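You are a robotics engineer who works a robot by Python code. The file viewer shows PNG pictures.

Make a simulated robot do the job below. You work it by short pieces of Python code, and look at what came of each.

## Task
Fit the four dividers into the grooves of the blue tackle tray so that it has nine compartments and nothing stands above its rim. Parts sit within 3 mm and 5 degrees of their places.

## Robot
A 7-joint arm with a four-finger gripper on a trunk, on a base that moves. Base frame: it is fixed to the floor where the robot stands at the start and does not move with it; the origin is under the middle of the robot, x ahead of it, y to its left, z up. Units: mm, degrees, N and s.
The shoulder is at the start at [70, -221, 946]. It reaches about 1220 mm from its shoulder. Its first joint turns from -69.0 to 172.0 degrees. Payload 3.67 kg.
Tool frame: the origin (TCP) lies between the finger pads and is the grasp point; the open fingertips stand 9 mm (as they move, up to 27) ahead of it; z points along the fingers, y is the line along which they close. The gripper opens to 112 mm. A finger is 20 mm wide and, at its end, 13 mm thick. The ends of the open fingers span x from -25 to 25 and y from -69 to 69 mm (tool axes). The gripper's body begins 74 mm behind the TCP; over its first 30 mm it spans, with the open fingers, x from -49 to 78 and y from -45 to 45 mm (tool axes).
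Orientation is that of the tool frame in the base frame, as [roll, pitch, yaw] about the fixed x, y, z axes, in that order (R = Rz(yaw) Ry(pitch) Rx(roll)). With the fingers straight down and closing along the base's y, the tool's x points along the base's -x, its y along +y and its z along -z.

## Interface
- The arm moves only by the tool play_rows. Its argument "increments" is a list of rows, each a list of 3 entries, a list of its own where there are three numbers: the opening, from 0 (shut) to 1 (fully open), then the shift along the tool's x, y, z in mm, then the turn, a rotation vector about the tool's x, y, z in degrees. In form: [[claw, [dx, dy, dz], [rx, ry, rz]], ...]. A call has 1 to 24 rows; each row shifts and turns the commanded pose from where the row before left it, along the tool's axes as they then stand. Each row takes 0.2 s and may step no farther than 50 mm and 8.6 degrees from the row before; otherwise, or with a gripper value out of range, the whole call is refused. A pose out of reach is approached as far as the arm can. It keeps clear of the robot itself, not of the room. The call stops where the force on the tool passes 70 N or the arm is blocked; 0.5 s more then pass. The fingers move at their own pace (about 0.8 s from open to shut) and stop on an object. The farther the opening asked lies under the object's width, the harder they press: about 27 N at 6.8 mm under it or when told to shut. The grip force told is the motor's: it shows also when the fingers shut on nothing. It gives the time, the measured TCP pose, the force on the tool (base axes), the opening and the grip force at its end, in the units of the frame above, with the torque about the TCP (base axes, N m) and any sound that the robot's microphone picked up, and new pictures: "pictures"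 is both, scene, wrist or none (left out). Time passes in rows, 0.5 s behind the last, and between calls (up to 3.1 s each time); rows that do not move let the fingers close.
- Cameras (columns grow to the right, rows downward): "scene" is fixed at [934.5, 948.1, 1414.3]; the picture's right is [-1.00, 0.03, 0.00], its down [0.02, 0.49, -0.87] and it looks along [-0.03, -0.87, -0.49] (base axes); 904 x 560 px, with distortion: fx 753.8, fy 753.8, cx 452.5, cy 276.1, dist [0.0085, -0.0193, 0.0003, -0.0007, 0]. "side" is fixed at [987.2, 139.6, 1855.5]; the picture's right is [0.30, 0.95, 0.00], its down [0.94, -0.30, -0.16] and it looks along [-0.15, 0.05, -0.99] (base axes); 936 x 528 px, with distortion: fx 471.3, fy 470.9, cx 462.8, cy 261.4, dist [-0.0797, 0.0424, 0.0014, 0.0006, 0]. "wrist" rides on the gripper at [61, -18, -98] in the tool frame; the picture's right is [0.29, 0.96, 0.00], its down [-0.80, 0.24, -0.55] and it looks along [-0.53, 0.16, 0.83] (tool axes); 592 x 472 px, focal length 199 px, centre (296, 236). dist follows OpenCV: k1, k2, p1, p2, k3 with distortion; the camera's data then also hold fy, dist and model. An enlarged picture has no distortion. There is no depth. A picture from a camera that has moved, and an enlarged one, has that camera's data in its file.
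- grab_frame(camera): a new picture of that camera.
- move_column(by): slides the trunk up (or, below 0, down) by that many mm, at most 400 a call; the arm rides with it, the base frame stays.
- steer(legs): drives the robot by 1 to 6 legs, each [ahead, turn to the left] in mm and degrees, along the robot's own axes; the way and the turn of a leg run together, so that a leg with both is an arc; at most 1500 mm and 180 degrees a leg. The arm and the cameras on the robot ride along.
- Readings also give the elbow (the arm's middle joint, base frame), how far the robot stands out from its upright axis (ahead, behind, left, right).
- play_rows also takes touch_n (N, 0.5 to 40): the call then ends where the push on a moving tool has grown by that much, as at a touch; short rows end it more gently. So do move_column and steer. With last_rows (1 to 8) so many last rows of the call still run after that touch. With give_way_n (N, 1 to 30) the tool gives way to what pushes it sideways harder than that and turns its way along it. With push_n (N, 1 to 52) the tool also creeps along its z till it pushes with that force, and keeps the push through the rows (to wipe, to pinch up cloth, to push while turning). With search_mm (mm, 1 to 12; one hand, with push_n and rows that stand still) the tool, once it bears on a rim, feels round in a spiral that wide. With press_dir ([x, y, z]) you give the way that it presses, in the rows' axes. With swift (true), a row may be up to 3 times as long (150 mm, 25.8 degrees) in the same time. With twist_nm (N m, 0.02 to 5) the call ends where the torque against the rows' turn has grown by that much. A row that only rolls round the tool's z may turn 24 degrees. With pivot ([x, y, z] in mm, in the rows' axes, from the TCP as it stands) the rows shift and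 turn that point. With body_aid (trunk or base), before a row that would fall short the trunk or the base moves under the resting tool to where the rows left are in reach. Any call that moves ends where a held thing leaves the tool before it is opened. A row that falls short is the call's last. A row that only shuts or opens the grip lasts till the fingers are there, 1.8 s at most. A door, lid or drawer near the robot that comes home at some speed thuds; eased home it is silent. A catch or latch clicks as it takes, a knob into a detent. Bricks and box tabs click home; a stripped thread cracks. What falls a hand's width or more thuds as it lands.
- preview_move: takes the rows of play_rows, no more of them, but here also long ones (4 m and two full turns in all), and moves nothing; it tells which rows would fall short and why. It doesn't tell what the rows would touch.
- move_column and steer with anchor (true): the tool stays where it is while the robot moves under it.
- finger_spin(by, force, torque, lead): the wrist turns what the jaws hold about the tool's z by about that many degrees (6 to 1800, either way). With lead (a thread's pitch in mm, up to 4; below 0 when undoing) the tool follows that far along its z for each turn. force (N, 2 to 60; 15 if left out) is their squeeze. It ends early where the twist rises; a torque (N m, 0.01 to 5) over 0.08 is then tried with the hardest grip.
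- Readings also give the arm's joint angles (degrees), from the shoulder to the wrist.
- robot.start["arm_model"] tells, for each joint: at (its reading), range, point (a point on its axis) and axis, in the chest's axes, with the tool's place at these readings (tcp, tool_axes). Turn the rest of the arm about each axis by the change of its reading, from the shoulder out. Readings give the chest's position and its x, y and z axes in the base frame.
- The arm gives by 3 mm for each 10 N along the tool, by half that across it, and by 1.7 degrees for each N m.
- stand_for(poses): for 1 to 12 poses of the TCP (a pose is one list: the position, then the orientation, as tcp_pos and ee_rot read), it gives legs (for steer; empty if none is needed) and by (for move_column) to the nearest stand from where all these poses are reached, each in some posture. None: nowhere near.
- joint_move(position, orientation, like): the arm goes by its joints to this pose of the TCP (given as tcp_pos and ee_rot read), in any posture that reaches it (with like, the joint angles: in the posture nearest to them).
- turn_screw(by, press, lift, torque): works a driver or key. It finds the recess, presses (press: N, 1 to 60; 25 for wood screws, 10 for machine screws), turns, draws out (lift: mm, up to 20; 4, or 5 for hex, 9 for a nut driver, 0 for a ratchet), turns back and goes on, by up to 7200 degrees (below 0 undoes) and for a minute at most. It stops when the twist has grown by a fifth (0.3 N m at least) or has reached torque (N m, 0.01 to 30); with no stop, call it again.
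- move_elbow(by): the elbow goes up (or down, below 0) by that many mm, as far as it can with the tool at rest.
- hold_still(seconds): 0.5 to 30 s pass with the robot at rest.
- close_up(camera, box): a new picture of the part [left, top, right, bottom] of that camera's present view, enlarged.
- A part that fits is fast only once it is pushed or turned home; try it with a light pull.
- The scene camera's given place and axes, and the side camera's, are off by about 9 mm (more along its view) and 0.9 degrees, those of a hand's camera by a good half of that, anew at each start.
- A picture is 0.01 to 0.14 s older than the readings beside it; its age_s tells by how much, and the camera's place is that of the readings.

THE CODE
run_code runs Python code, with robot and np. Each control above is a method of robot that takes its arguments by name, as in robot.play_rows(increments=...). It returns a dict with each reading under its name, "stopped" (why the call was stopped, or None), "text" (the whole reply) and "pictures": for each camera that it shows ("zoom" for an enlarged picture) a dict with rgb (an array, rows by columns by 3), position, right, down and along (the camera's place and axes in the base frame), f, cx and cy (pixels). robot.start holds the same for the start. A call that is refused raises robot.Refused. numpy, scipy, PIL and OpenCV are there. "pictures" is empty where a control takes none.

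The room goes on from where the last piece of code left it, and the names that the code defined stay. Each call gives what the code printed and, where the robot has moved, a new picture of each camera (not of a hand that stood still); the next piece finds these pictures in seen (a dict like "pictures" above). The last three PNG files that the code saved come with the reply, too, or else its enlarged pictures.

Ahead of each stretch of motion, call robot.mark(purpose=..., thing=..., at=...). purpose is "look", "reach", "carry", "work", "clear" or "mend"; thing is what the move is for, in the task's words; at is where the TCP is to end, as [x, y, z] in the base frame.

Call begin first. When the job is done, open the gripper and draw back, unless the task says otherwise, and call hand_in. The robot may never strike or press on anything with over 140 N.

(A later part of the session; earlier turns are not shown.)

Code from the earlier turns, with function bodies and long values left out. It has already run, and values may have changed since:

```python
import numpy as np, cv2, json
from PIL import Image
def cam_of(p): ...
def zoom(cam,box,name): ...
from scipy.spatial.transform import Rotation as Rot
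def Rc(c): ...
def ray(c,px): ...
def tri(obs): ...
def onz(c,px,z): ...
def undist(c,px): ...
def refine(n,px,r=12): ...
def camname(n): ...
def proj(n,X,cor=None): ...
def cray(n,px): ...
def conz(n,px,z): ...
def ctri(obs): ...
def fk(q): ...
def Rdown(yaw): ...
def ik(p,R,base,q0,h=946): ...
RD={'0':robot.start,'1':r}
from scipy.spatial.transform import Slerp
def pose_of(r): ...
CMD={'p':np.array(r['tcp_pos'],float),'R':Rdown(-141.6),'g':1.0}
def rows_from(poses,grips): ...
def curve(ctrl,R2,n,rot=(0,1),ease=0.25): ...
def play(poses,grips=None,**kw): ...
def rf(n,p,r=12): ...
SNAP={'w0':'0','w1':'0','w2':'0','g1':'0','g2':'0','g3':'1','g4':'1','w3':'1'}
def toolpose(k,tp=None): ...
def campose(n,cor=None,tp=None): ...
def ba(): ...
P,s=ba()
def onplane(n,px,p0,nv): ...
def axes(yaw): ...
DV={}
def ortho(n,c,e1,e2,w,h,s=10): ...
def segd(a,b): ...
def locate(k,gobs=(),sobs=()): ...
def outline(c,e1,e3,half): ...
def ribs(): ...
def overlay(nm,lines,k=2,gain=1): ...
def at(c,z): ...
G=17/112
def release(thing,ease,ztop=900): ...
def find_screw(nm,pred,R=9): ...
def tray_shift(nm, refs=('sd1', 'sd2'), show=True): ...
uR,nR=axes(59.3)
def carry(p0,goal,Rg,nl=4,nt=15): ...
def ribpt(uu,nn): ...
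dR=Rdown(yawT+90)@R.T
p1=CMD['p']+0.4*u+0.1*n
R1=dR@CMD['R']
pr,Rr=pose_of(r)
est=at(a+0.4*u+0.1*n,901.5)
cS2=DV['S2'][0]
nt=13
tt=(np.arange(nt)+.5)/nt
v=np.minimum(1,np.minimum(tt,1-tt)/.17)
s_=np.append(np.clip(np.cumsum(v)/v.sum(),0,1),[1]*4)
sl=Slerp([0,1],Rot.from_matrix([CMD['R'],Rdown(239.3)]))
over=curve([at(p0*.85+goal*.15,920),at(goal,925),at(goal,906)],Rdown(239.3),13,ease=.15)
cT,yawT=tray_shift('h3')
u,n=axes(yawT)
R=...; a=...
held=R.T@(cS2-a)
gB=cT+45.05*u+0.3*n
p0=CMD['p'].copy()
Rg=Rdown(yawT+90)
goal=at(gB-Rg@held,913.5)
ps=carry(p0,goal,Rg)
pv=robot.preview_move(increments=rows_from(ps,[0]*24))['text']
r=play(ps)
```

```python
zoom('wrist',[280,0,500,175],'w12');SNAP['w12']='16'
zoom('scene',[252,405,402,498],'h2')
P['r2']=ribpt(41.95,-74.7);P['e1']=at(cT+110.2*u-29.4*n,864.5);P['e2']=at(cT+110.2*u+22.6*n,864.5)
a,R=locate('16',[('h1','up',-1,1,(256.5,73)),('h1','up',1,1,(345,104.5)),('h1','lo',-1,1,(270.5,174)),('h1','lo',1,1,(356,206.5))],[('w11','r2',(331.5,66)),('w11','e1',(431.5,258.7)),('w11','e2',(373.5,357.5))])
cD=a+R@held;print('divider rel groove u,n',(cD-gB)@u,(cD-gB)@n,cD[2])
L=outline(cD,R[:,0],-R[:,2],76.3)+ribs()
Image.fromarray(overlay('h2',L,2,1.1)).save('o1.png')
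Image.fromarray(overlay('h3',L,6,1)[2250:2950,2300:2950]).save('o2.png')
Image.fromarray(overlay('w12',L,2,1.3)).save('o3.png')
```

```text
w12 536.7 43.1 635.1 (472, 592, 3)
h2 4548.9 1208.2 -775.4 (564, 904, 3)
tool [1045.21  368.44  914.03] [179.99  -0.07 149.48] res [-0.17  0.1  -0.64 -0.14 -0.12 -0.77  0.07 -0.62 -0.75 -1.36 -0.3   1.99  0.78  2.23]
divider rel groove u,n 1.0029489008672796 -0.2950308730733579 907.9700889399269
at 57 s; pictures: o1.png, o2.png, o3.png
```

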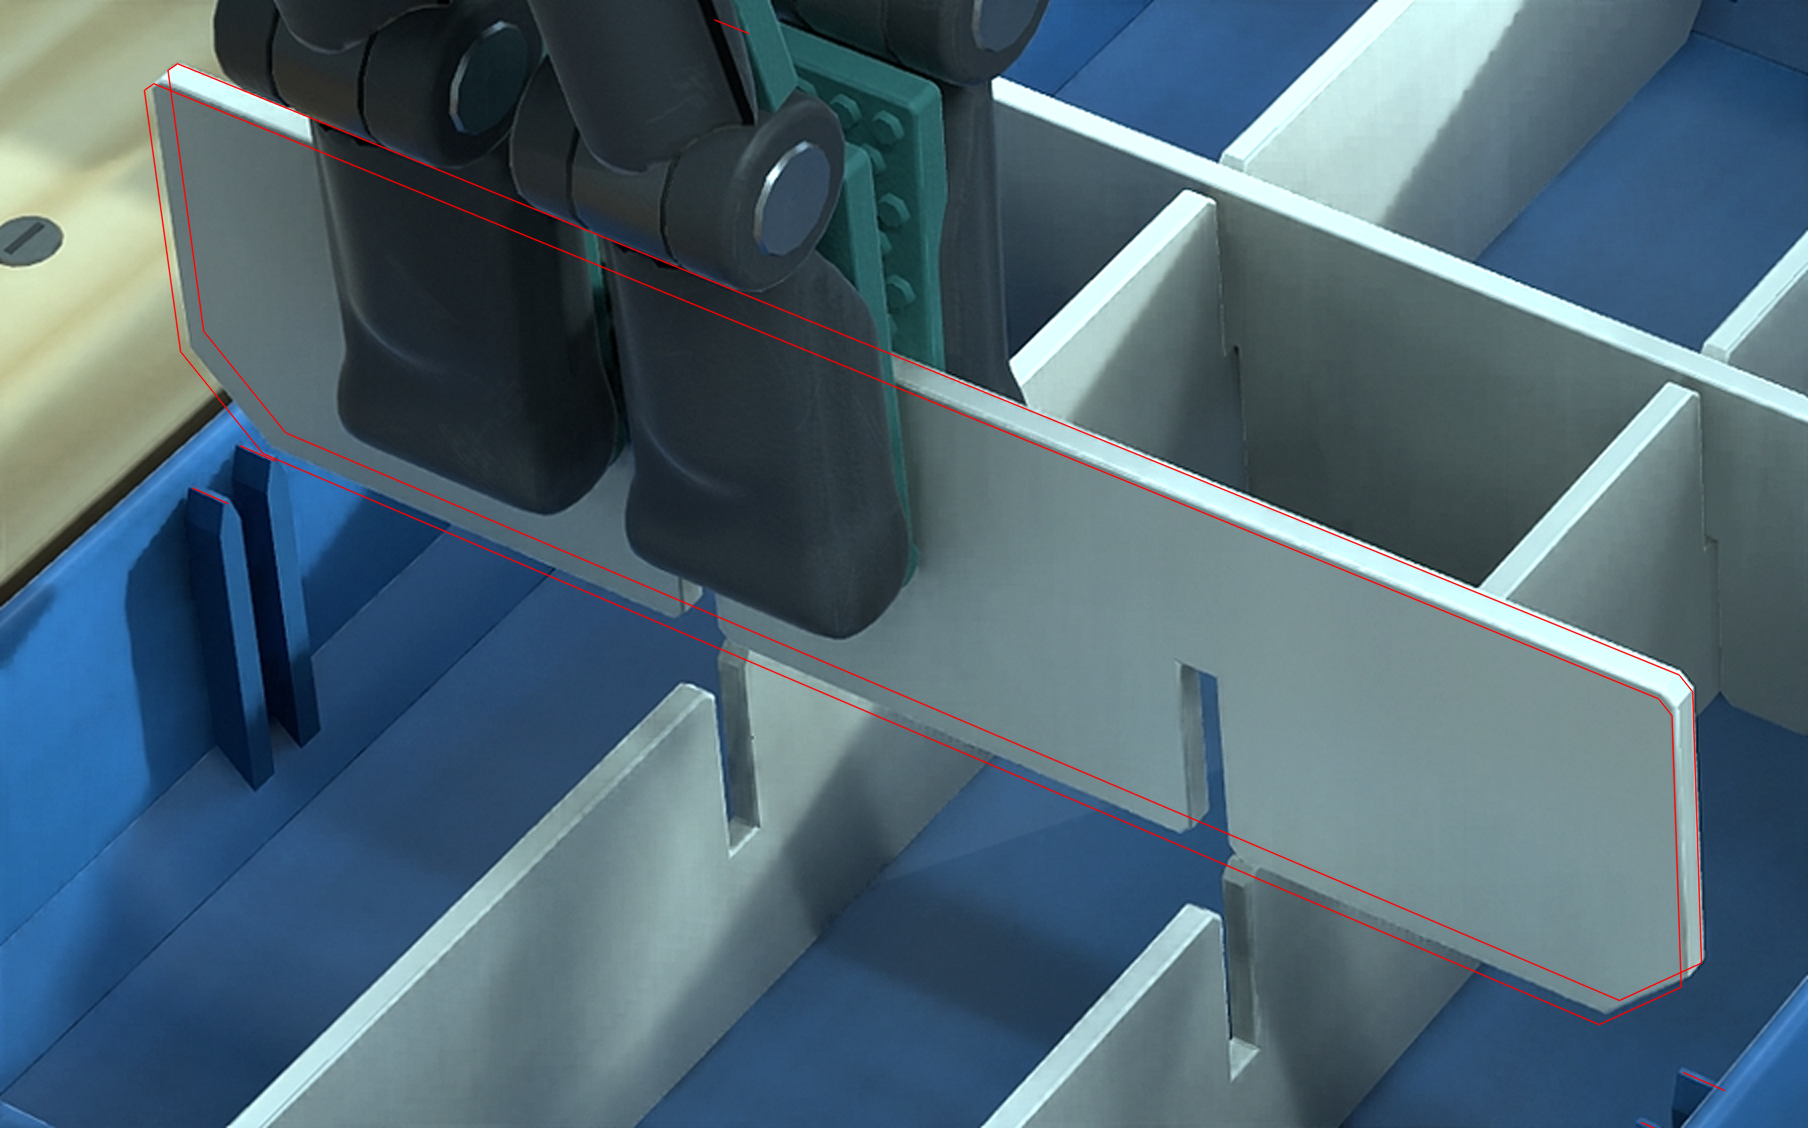

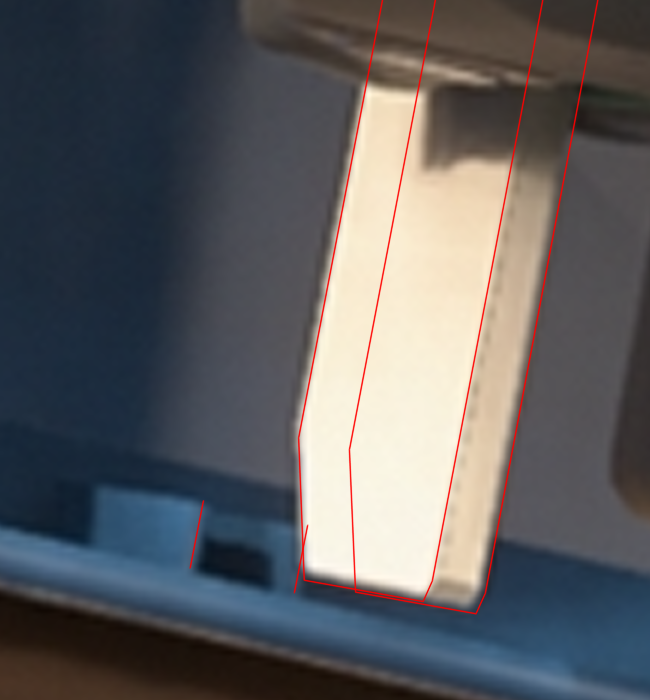

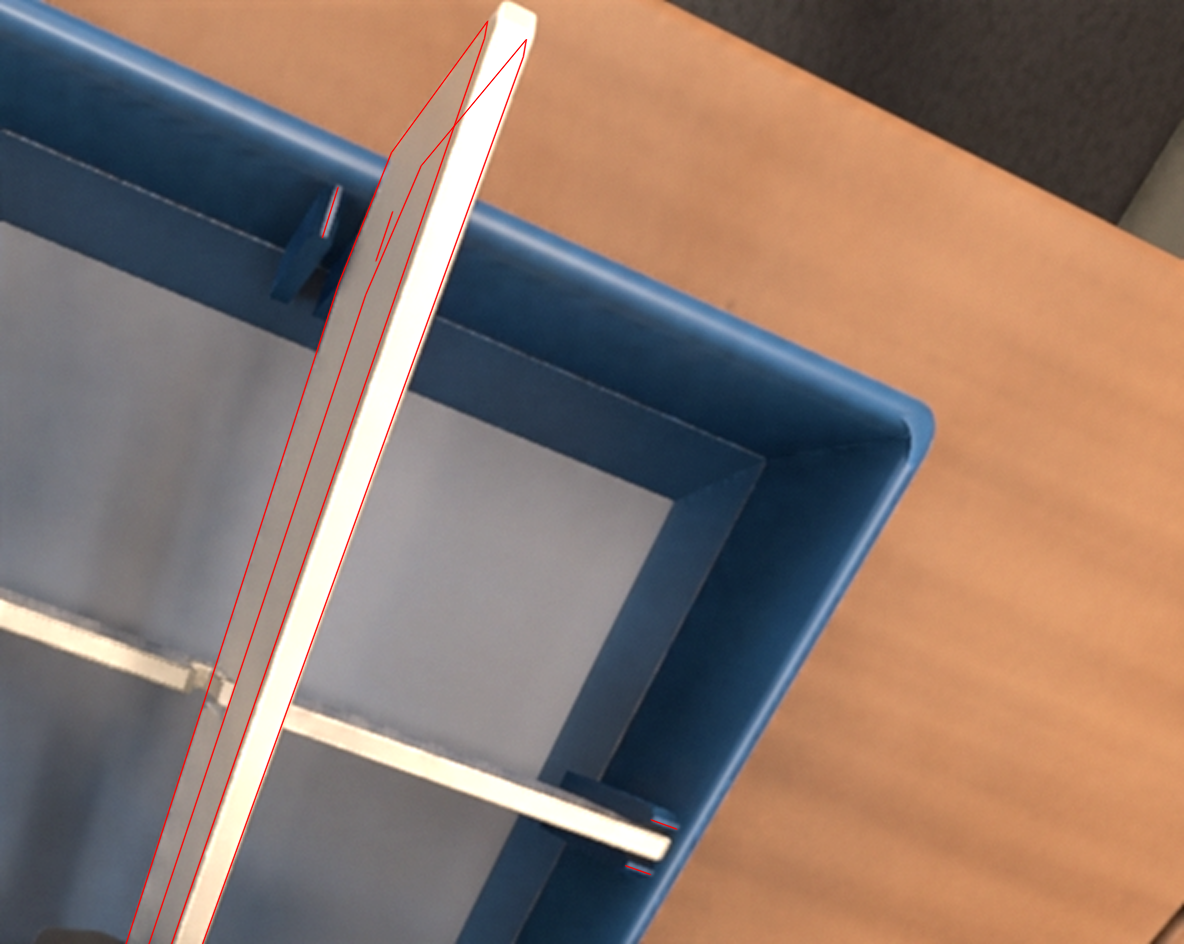

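```python
dR=Rot.from_euler('xyz',[180,0.12,yawT+90],degrees=True).as_matrix()@R.T
p1=CMD['p']-1.0*u+0.55*n;R1=dR@CMD['R']
robot.mark(purpose='carry',thing='second short divider',at=(p1-[0,0,43.5]).tolist())
ps=[(p1-[0,0,d],R1) for d in [2,4.7,8.3,13,18,23,28,33,38,42,45,47]]
r=play(ps,touch_n=10);RD['17']=r
zoom('scene',[252,425,412,525],'h1');zoom('wrist',[140,0,500,287],'w11');SNAP.update(h1='17',w11='17')
```

```text
time: 59.3
tcp_pos: [1044.9, 366.3, 868.7]
ee_rot: [179.9, 0.2, 148.9]
ft_force: [-0.5, -0.2, 7.4]
ft_torque: [-0.03, -0.04, -0.04]
opening: 2.8
finger_force: 23.5
joint angles: [157.3, 8.4, -6.2, 112.0, -7.7, -44.5, 66.0]
elbow: [743.0, 164.3, 1405.1]
joints allow a turn about the tool's z of: [100.0, -280.0]
trunk travel left (down, up): [-394.0, 446.0]
robot x, y, heading: [322.6, 208.8, 38.5]
stands out: [721.0, 280.0, 300.0, 381.0]
chest position: [320.6, 210.6, 945.8]
chest axes: [[0.7831, 0.6218, 0.0003], [-0.6218, 0.7831, 0.0], [-0.0003, -0.0002, 1.0]]
CMD [1044.84  366.2   866.5 ] [-179.99    0.19  148.9 ]
h1 4255.1 1130.9 -839.3 (564, 904, 3)
w11 328.0 256.5 388.1 (472, 592, 3)
at 59 s; pictures: scene, wrist, side, 134_zoom.png, 135_zoom.png
```

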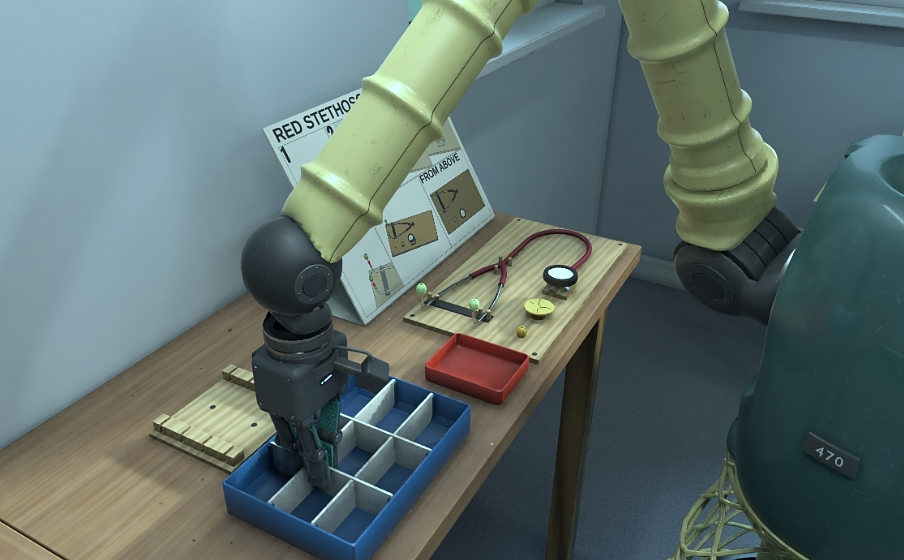

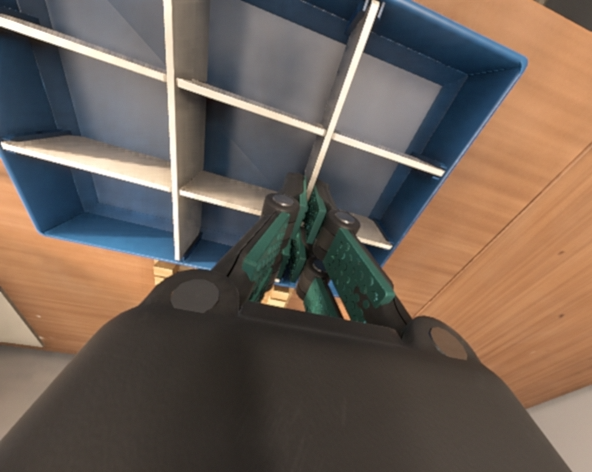

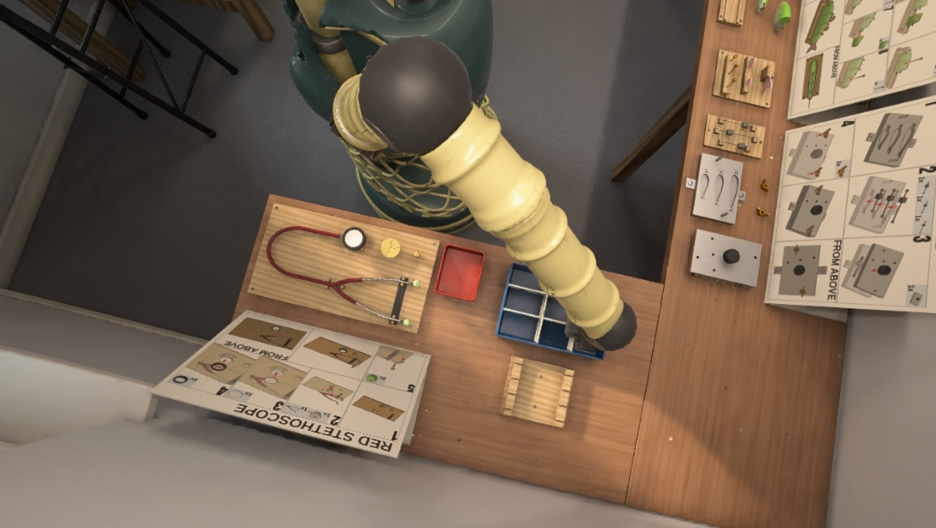

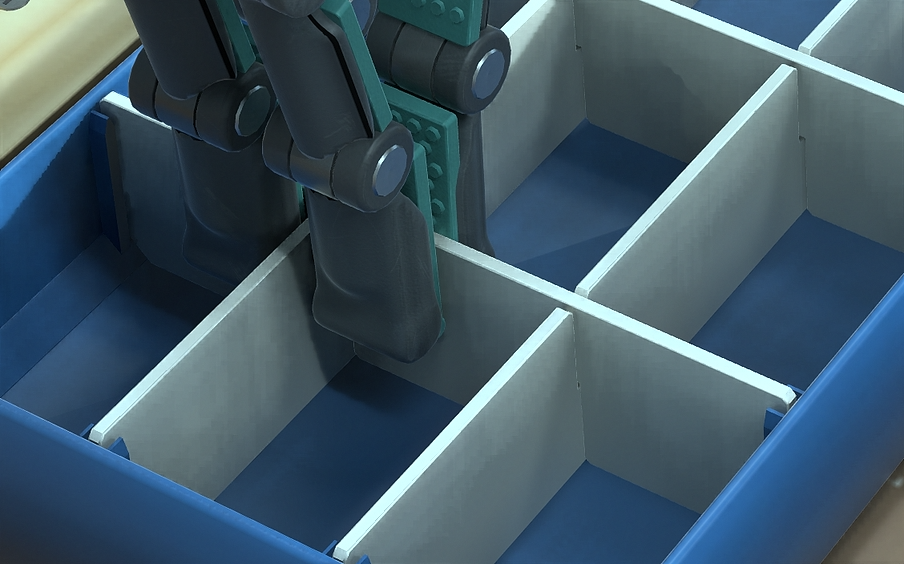

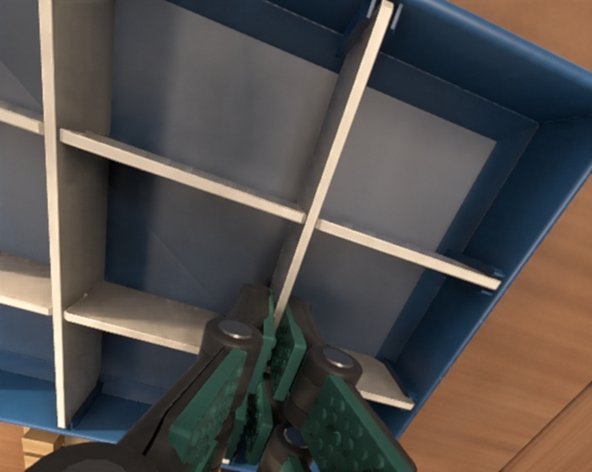

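```python
p0=CMD['p'].copy();R=CMD['R'];goal=np.array([925,460,1010.])
p1=p0+[0,0,2]
head=[(p1,R),(p1,R)]+[(at(p0,z),R) for z in (875,888,905)]
CMD['p']=head[-1][0];tail=curve([at(p0,990),goal],R,9,ease=0)
tail=[tail[i] for i in range(8)]+[(tail[7][0]*.3+goal*.7,R),(goal,R)];CMD['p']=p0
ps=head+tail;gs=[0]+[G]*4+[G,.4,.7]+[1]*7
pv=robot.preview_move(increments=rows_from(ps,gs))['text'];print(pv);assert 'every row' in pv
robot.mark(purpose='clear',thing='second short divider',at=goal.tolist())
r=play(ps,gs)
zoom('scene',[205,355,485,560],'h1');zoom('side',[470,260,650,362],'h3');zoom('scene',[215,420,405,540],'h2')
```

```text
every row is in reach
time: 63.0
tcp_pos: [924.4, 461.1, 1009.5]
ee_rot: [-179.9, 0.1, 148.8]
ft_force: [-0.6, 0.6, -0.2]
ft_torque: [0.0, -0.05, 0.01]
opening: 112.2
finger_force: 0.1
joint angles: [169.5, -0.6, 4.3, 111.0, -0.4, -58.5, 74.1]
elbow: [611.0, 169.8, 1450.3]
joints allow a turn about the tool's z of: [60.0, -300.0]
trunk travel left (down, up): [-394.0, 446.0]
robot x, y, heading: [322.6, 208.8, 38.4]
stands out: [709.0, 280.0, 300.0, 300.0]
chest position: [321.0, 210.5, 945.8]
chest axes: [[0.7832, 0.6218, 0.0], [-0.6218, 0.7832, 0.0004], [0.0002, -0.0003, 1.0]]
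CMD [ 925.  460. 1010.] [-179.99    0.19  148.9 ]
h1 2077.0 747.6 -217.2 (564, 904, 3)
h3 2393.6 -32.2 7.7 (526, 936, 3)
h2 3545.0 1120.9 -675.6 (564, 904, 3)
at 63 s; pictures: scene, wrist, side, 139_zoom.png, 140_zoom.png, 141_zoom.png
```

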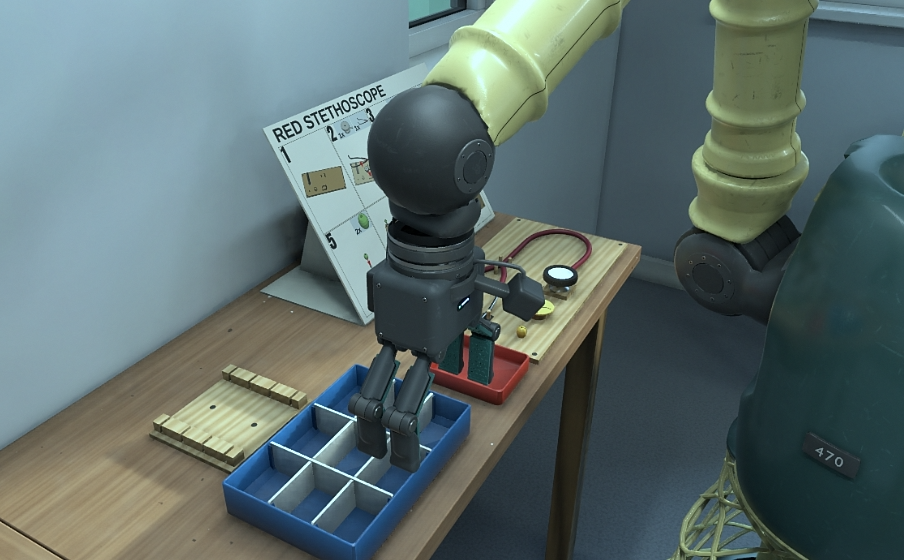

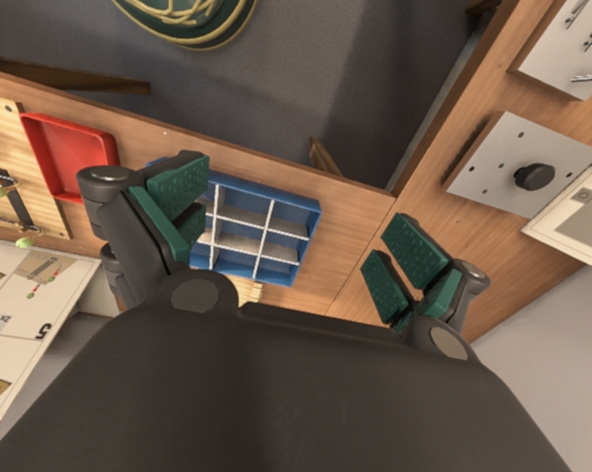

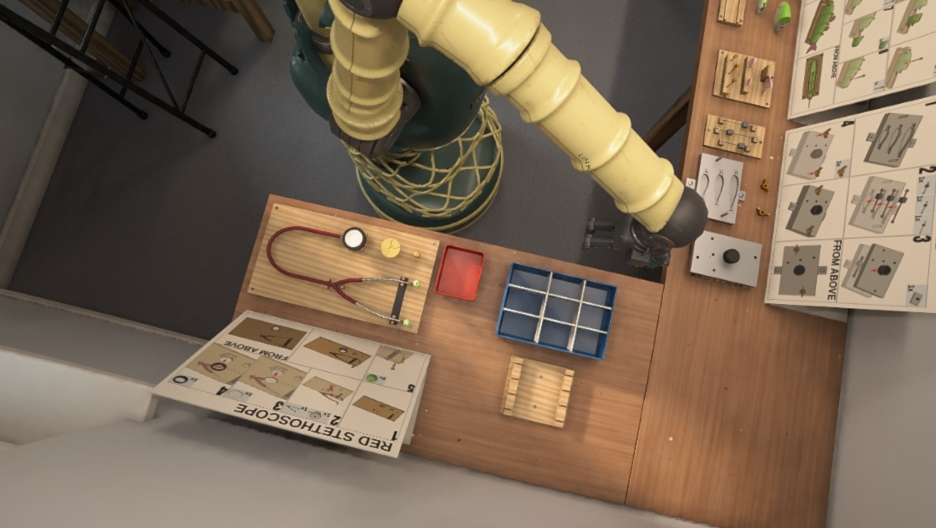

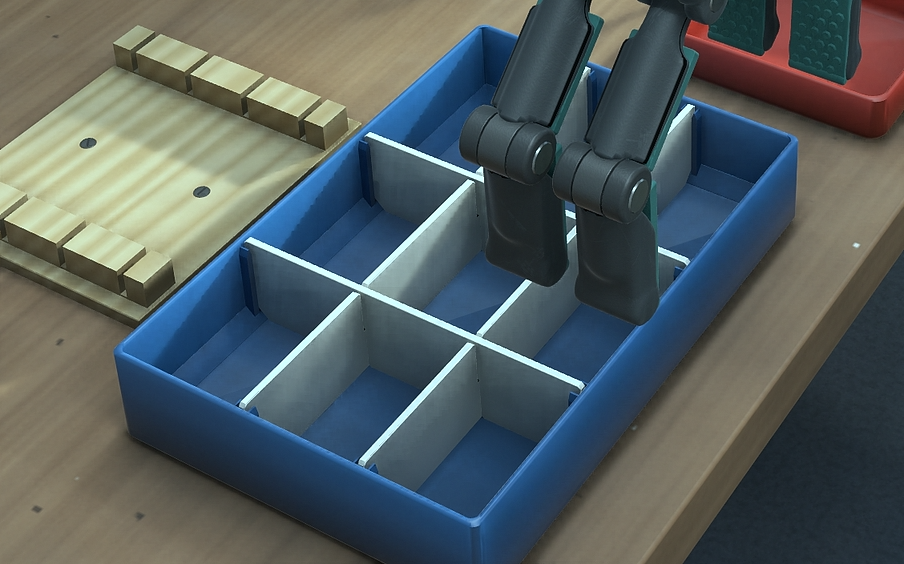

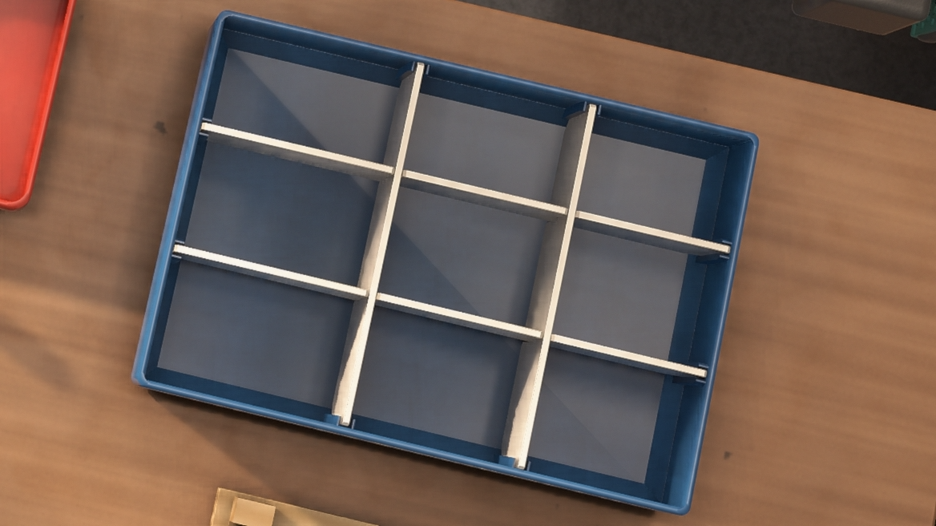

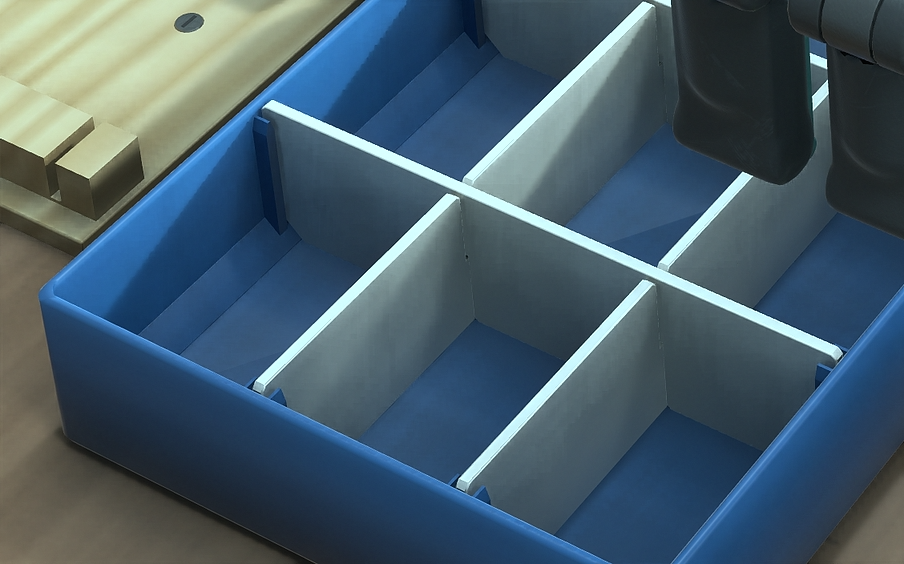

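```python
cT,yawT=tray_shift('h3',show=False);u,n=axes(yawT)
for nm,o in {'S2 far':[('h2',(270,104)),('h3',(522.5,465))],'S2 near':[('h2',(835,350)),('h3',(593.5,106))],'S1 far':[('h1',(370,134)),('h3',(346.5,422))],'S1 near':[('h1',(686.5,260)),('h3',(420.5,65))],
 'Lfar +':[('h2',(260,384)),('h3',(704,373.5))],'Lnear +':[('h2',(464,480)),('h3',(727,249.5))],'Lnear -':[('h1',(691,106)),('h3',(204,126))],'Lfar -':[('h1',(588,68.5)),('h3',(177,247.5))],
 'rim D':[('h2',(47,291)),('h3',(684.5,508.5))],'rim C':[('h1',(474,522)),('h3',(754.5,136.5))],'rim A':[('h1',(794,137)),('h3',(223,14.5))],'rim B':[('h1',(483,27)),('h3',(139,379))]}.items():
    X,e=ctri(o);print(nm,round((X-cT)@u,1),round((X-cT)@n,1),round(X[2],1),e)
```

```text
du,dn,dyaw -1.2000000000000002 -0.050000000000000024 -0.11262171731072086
S2 far 45.2 75.3 864.4 [0.23 0.23]
S2 near 45.2 -74.8 864.8 [0.03 0.03]
S1 far -27.9 74.6 864.2 [0.51 0.51]
S1 near -28.0 -75.3 864.2 [0.11 0.11]
Lfar + 110.2 22.3 864.0 [0.14 0.14]
Lnear + 110.0 -29.4 864.2 [0.14 0.14]
Lnear - -110.0 -29.8 863.5 [0.06 0.06]
Lfar - -110.2 21.5 863.4 [0.31 0.31]
rim D 112.4 77.4 864.6 [0.05 0.05]
rim C 112.7 -77.5 864.3 [0.31 0.31]
rim A -112.5 -77.1 864.5 [0.07 0.07]
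rim B -113.3 77.7 862.7 [0.21 0.21]
at 63 s; pictures: none, as the robot has not moved
```

Request:
hand_in()

```text
Handed in.
```

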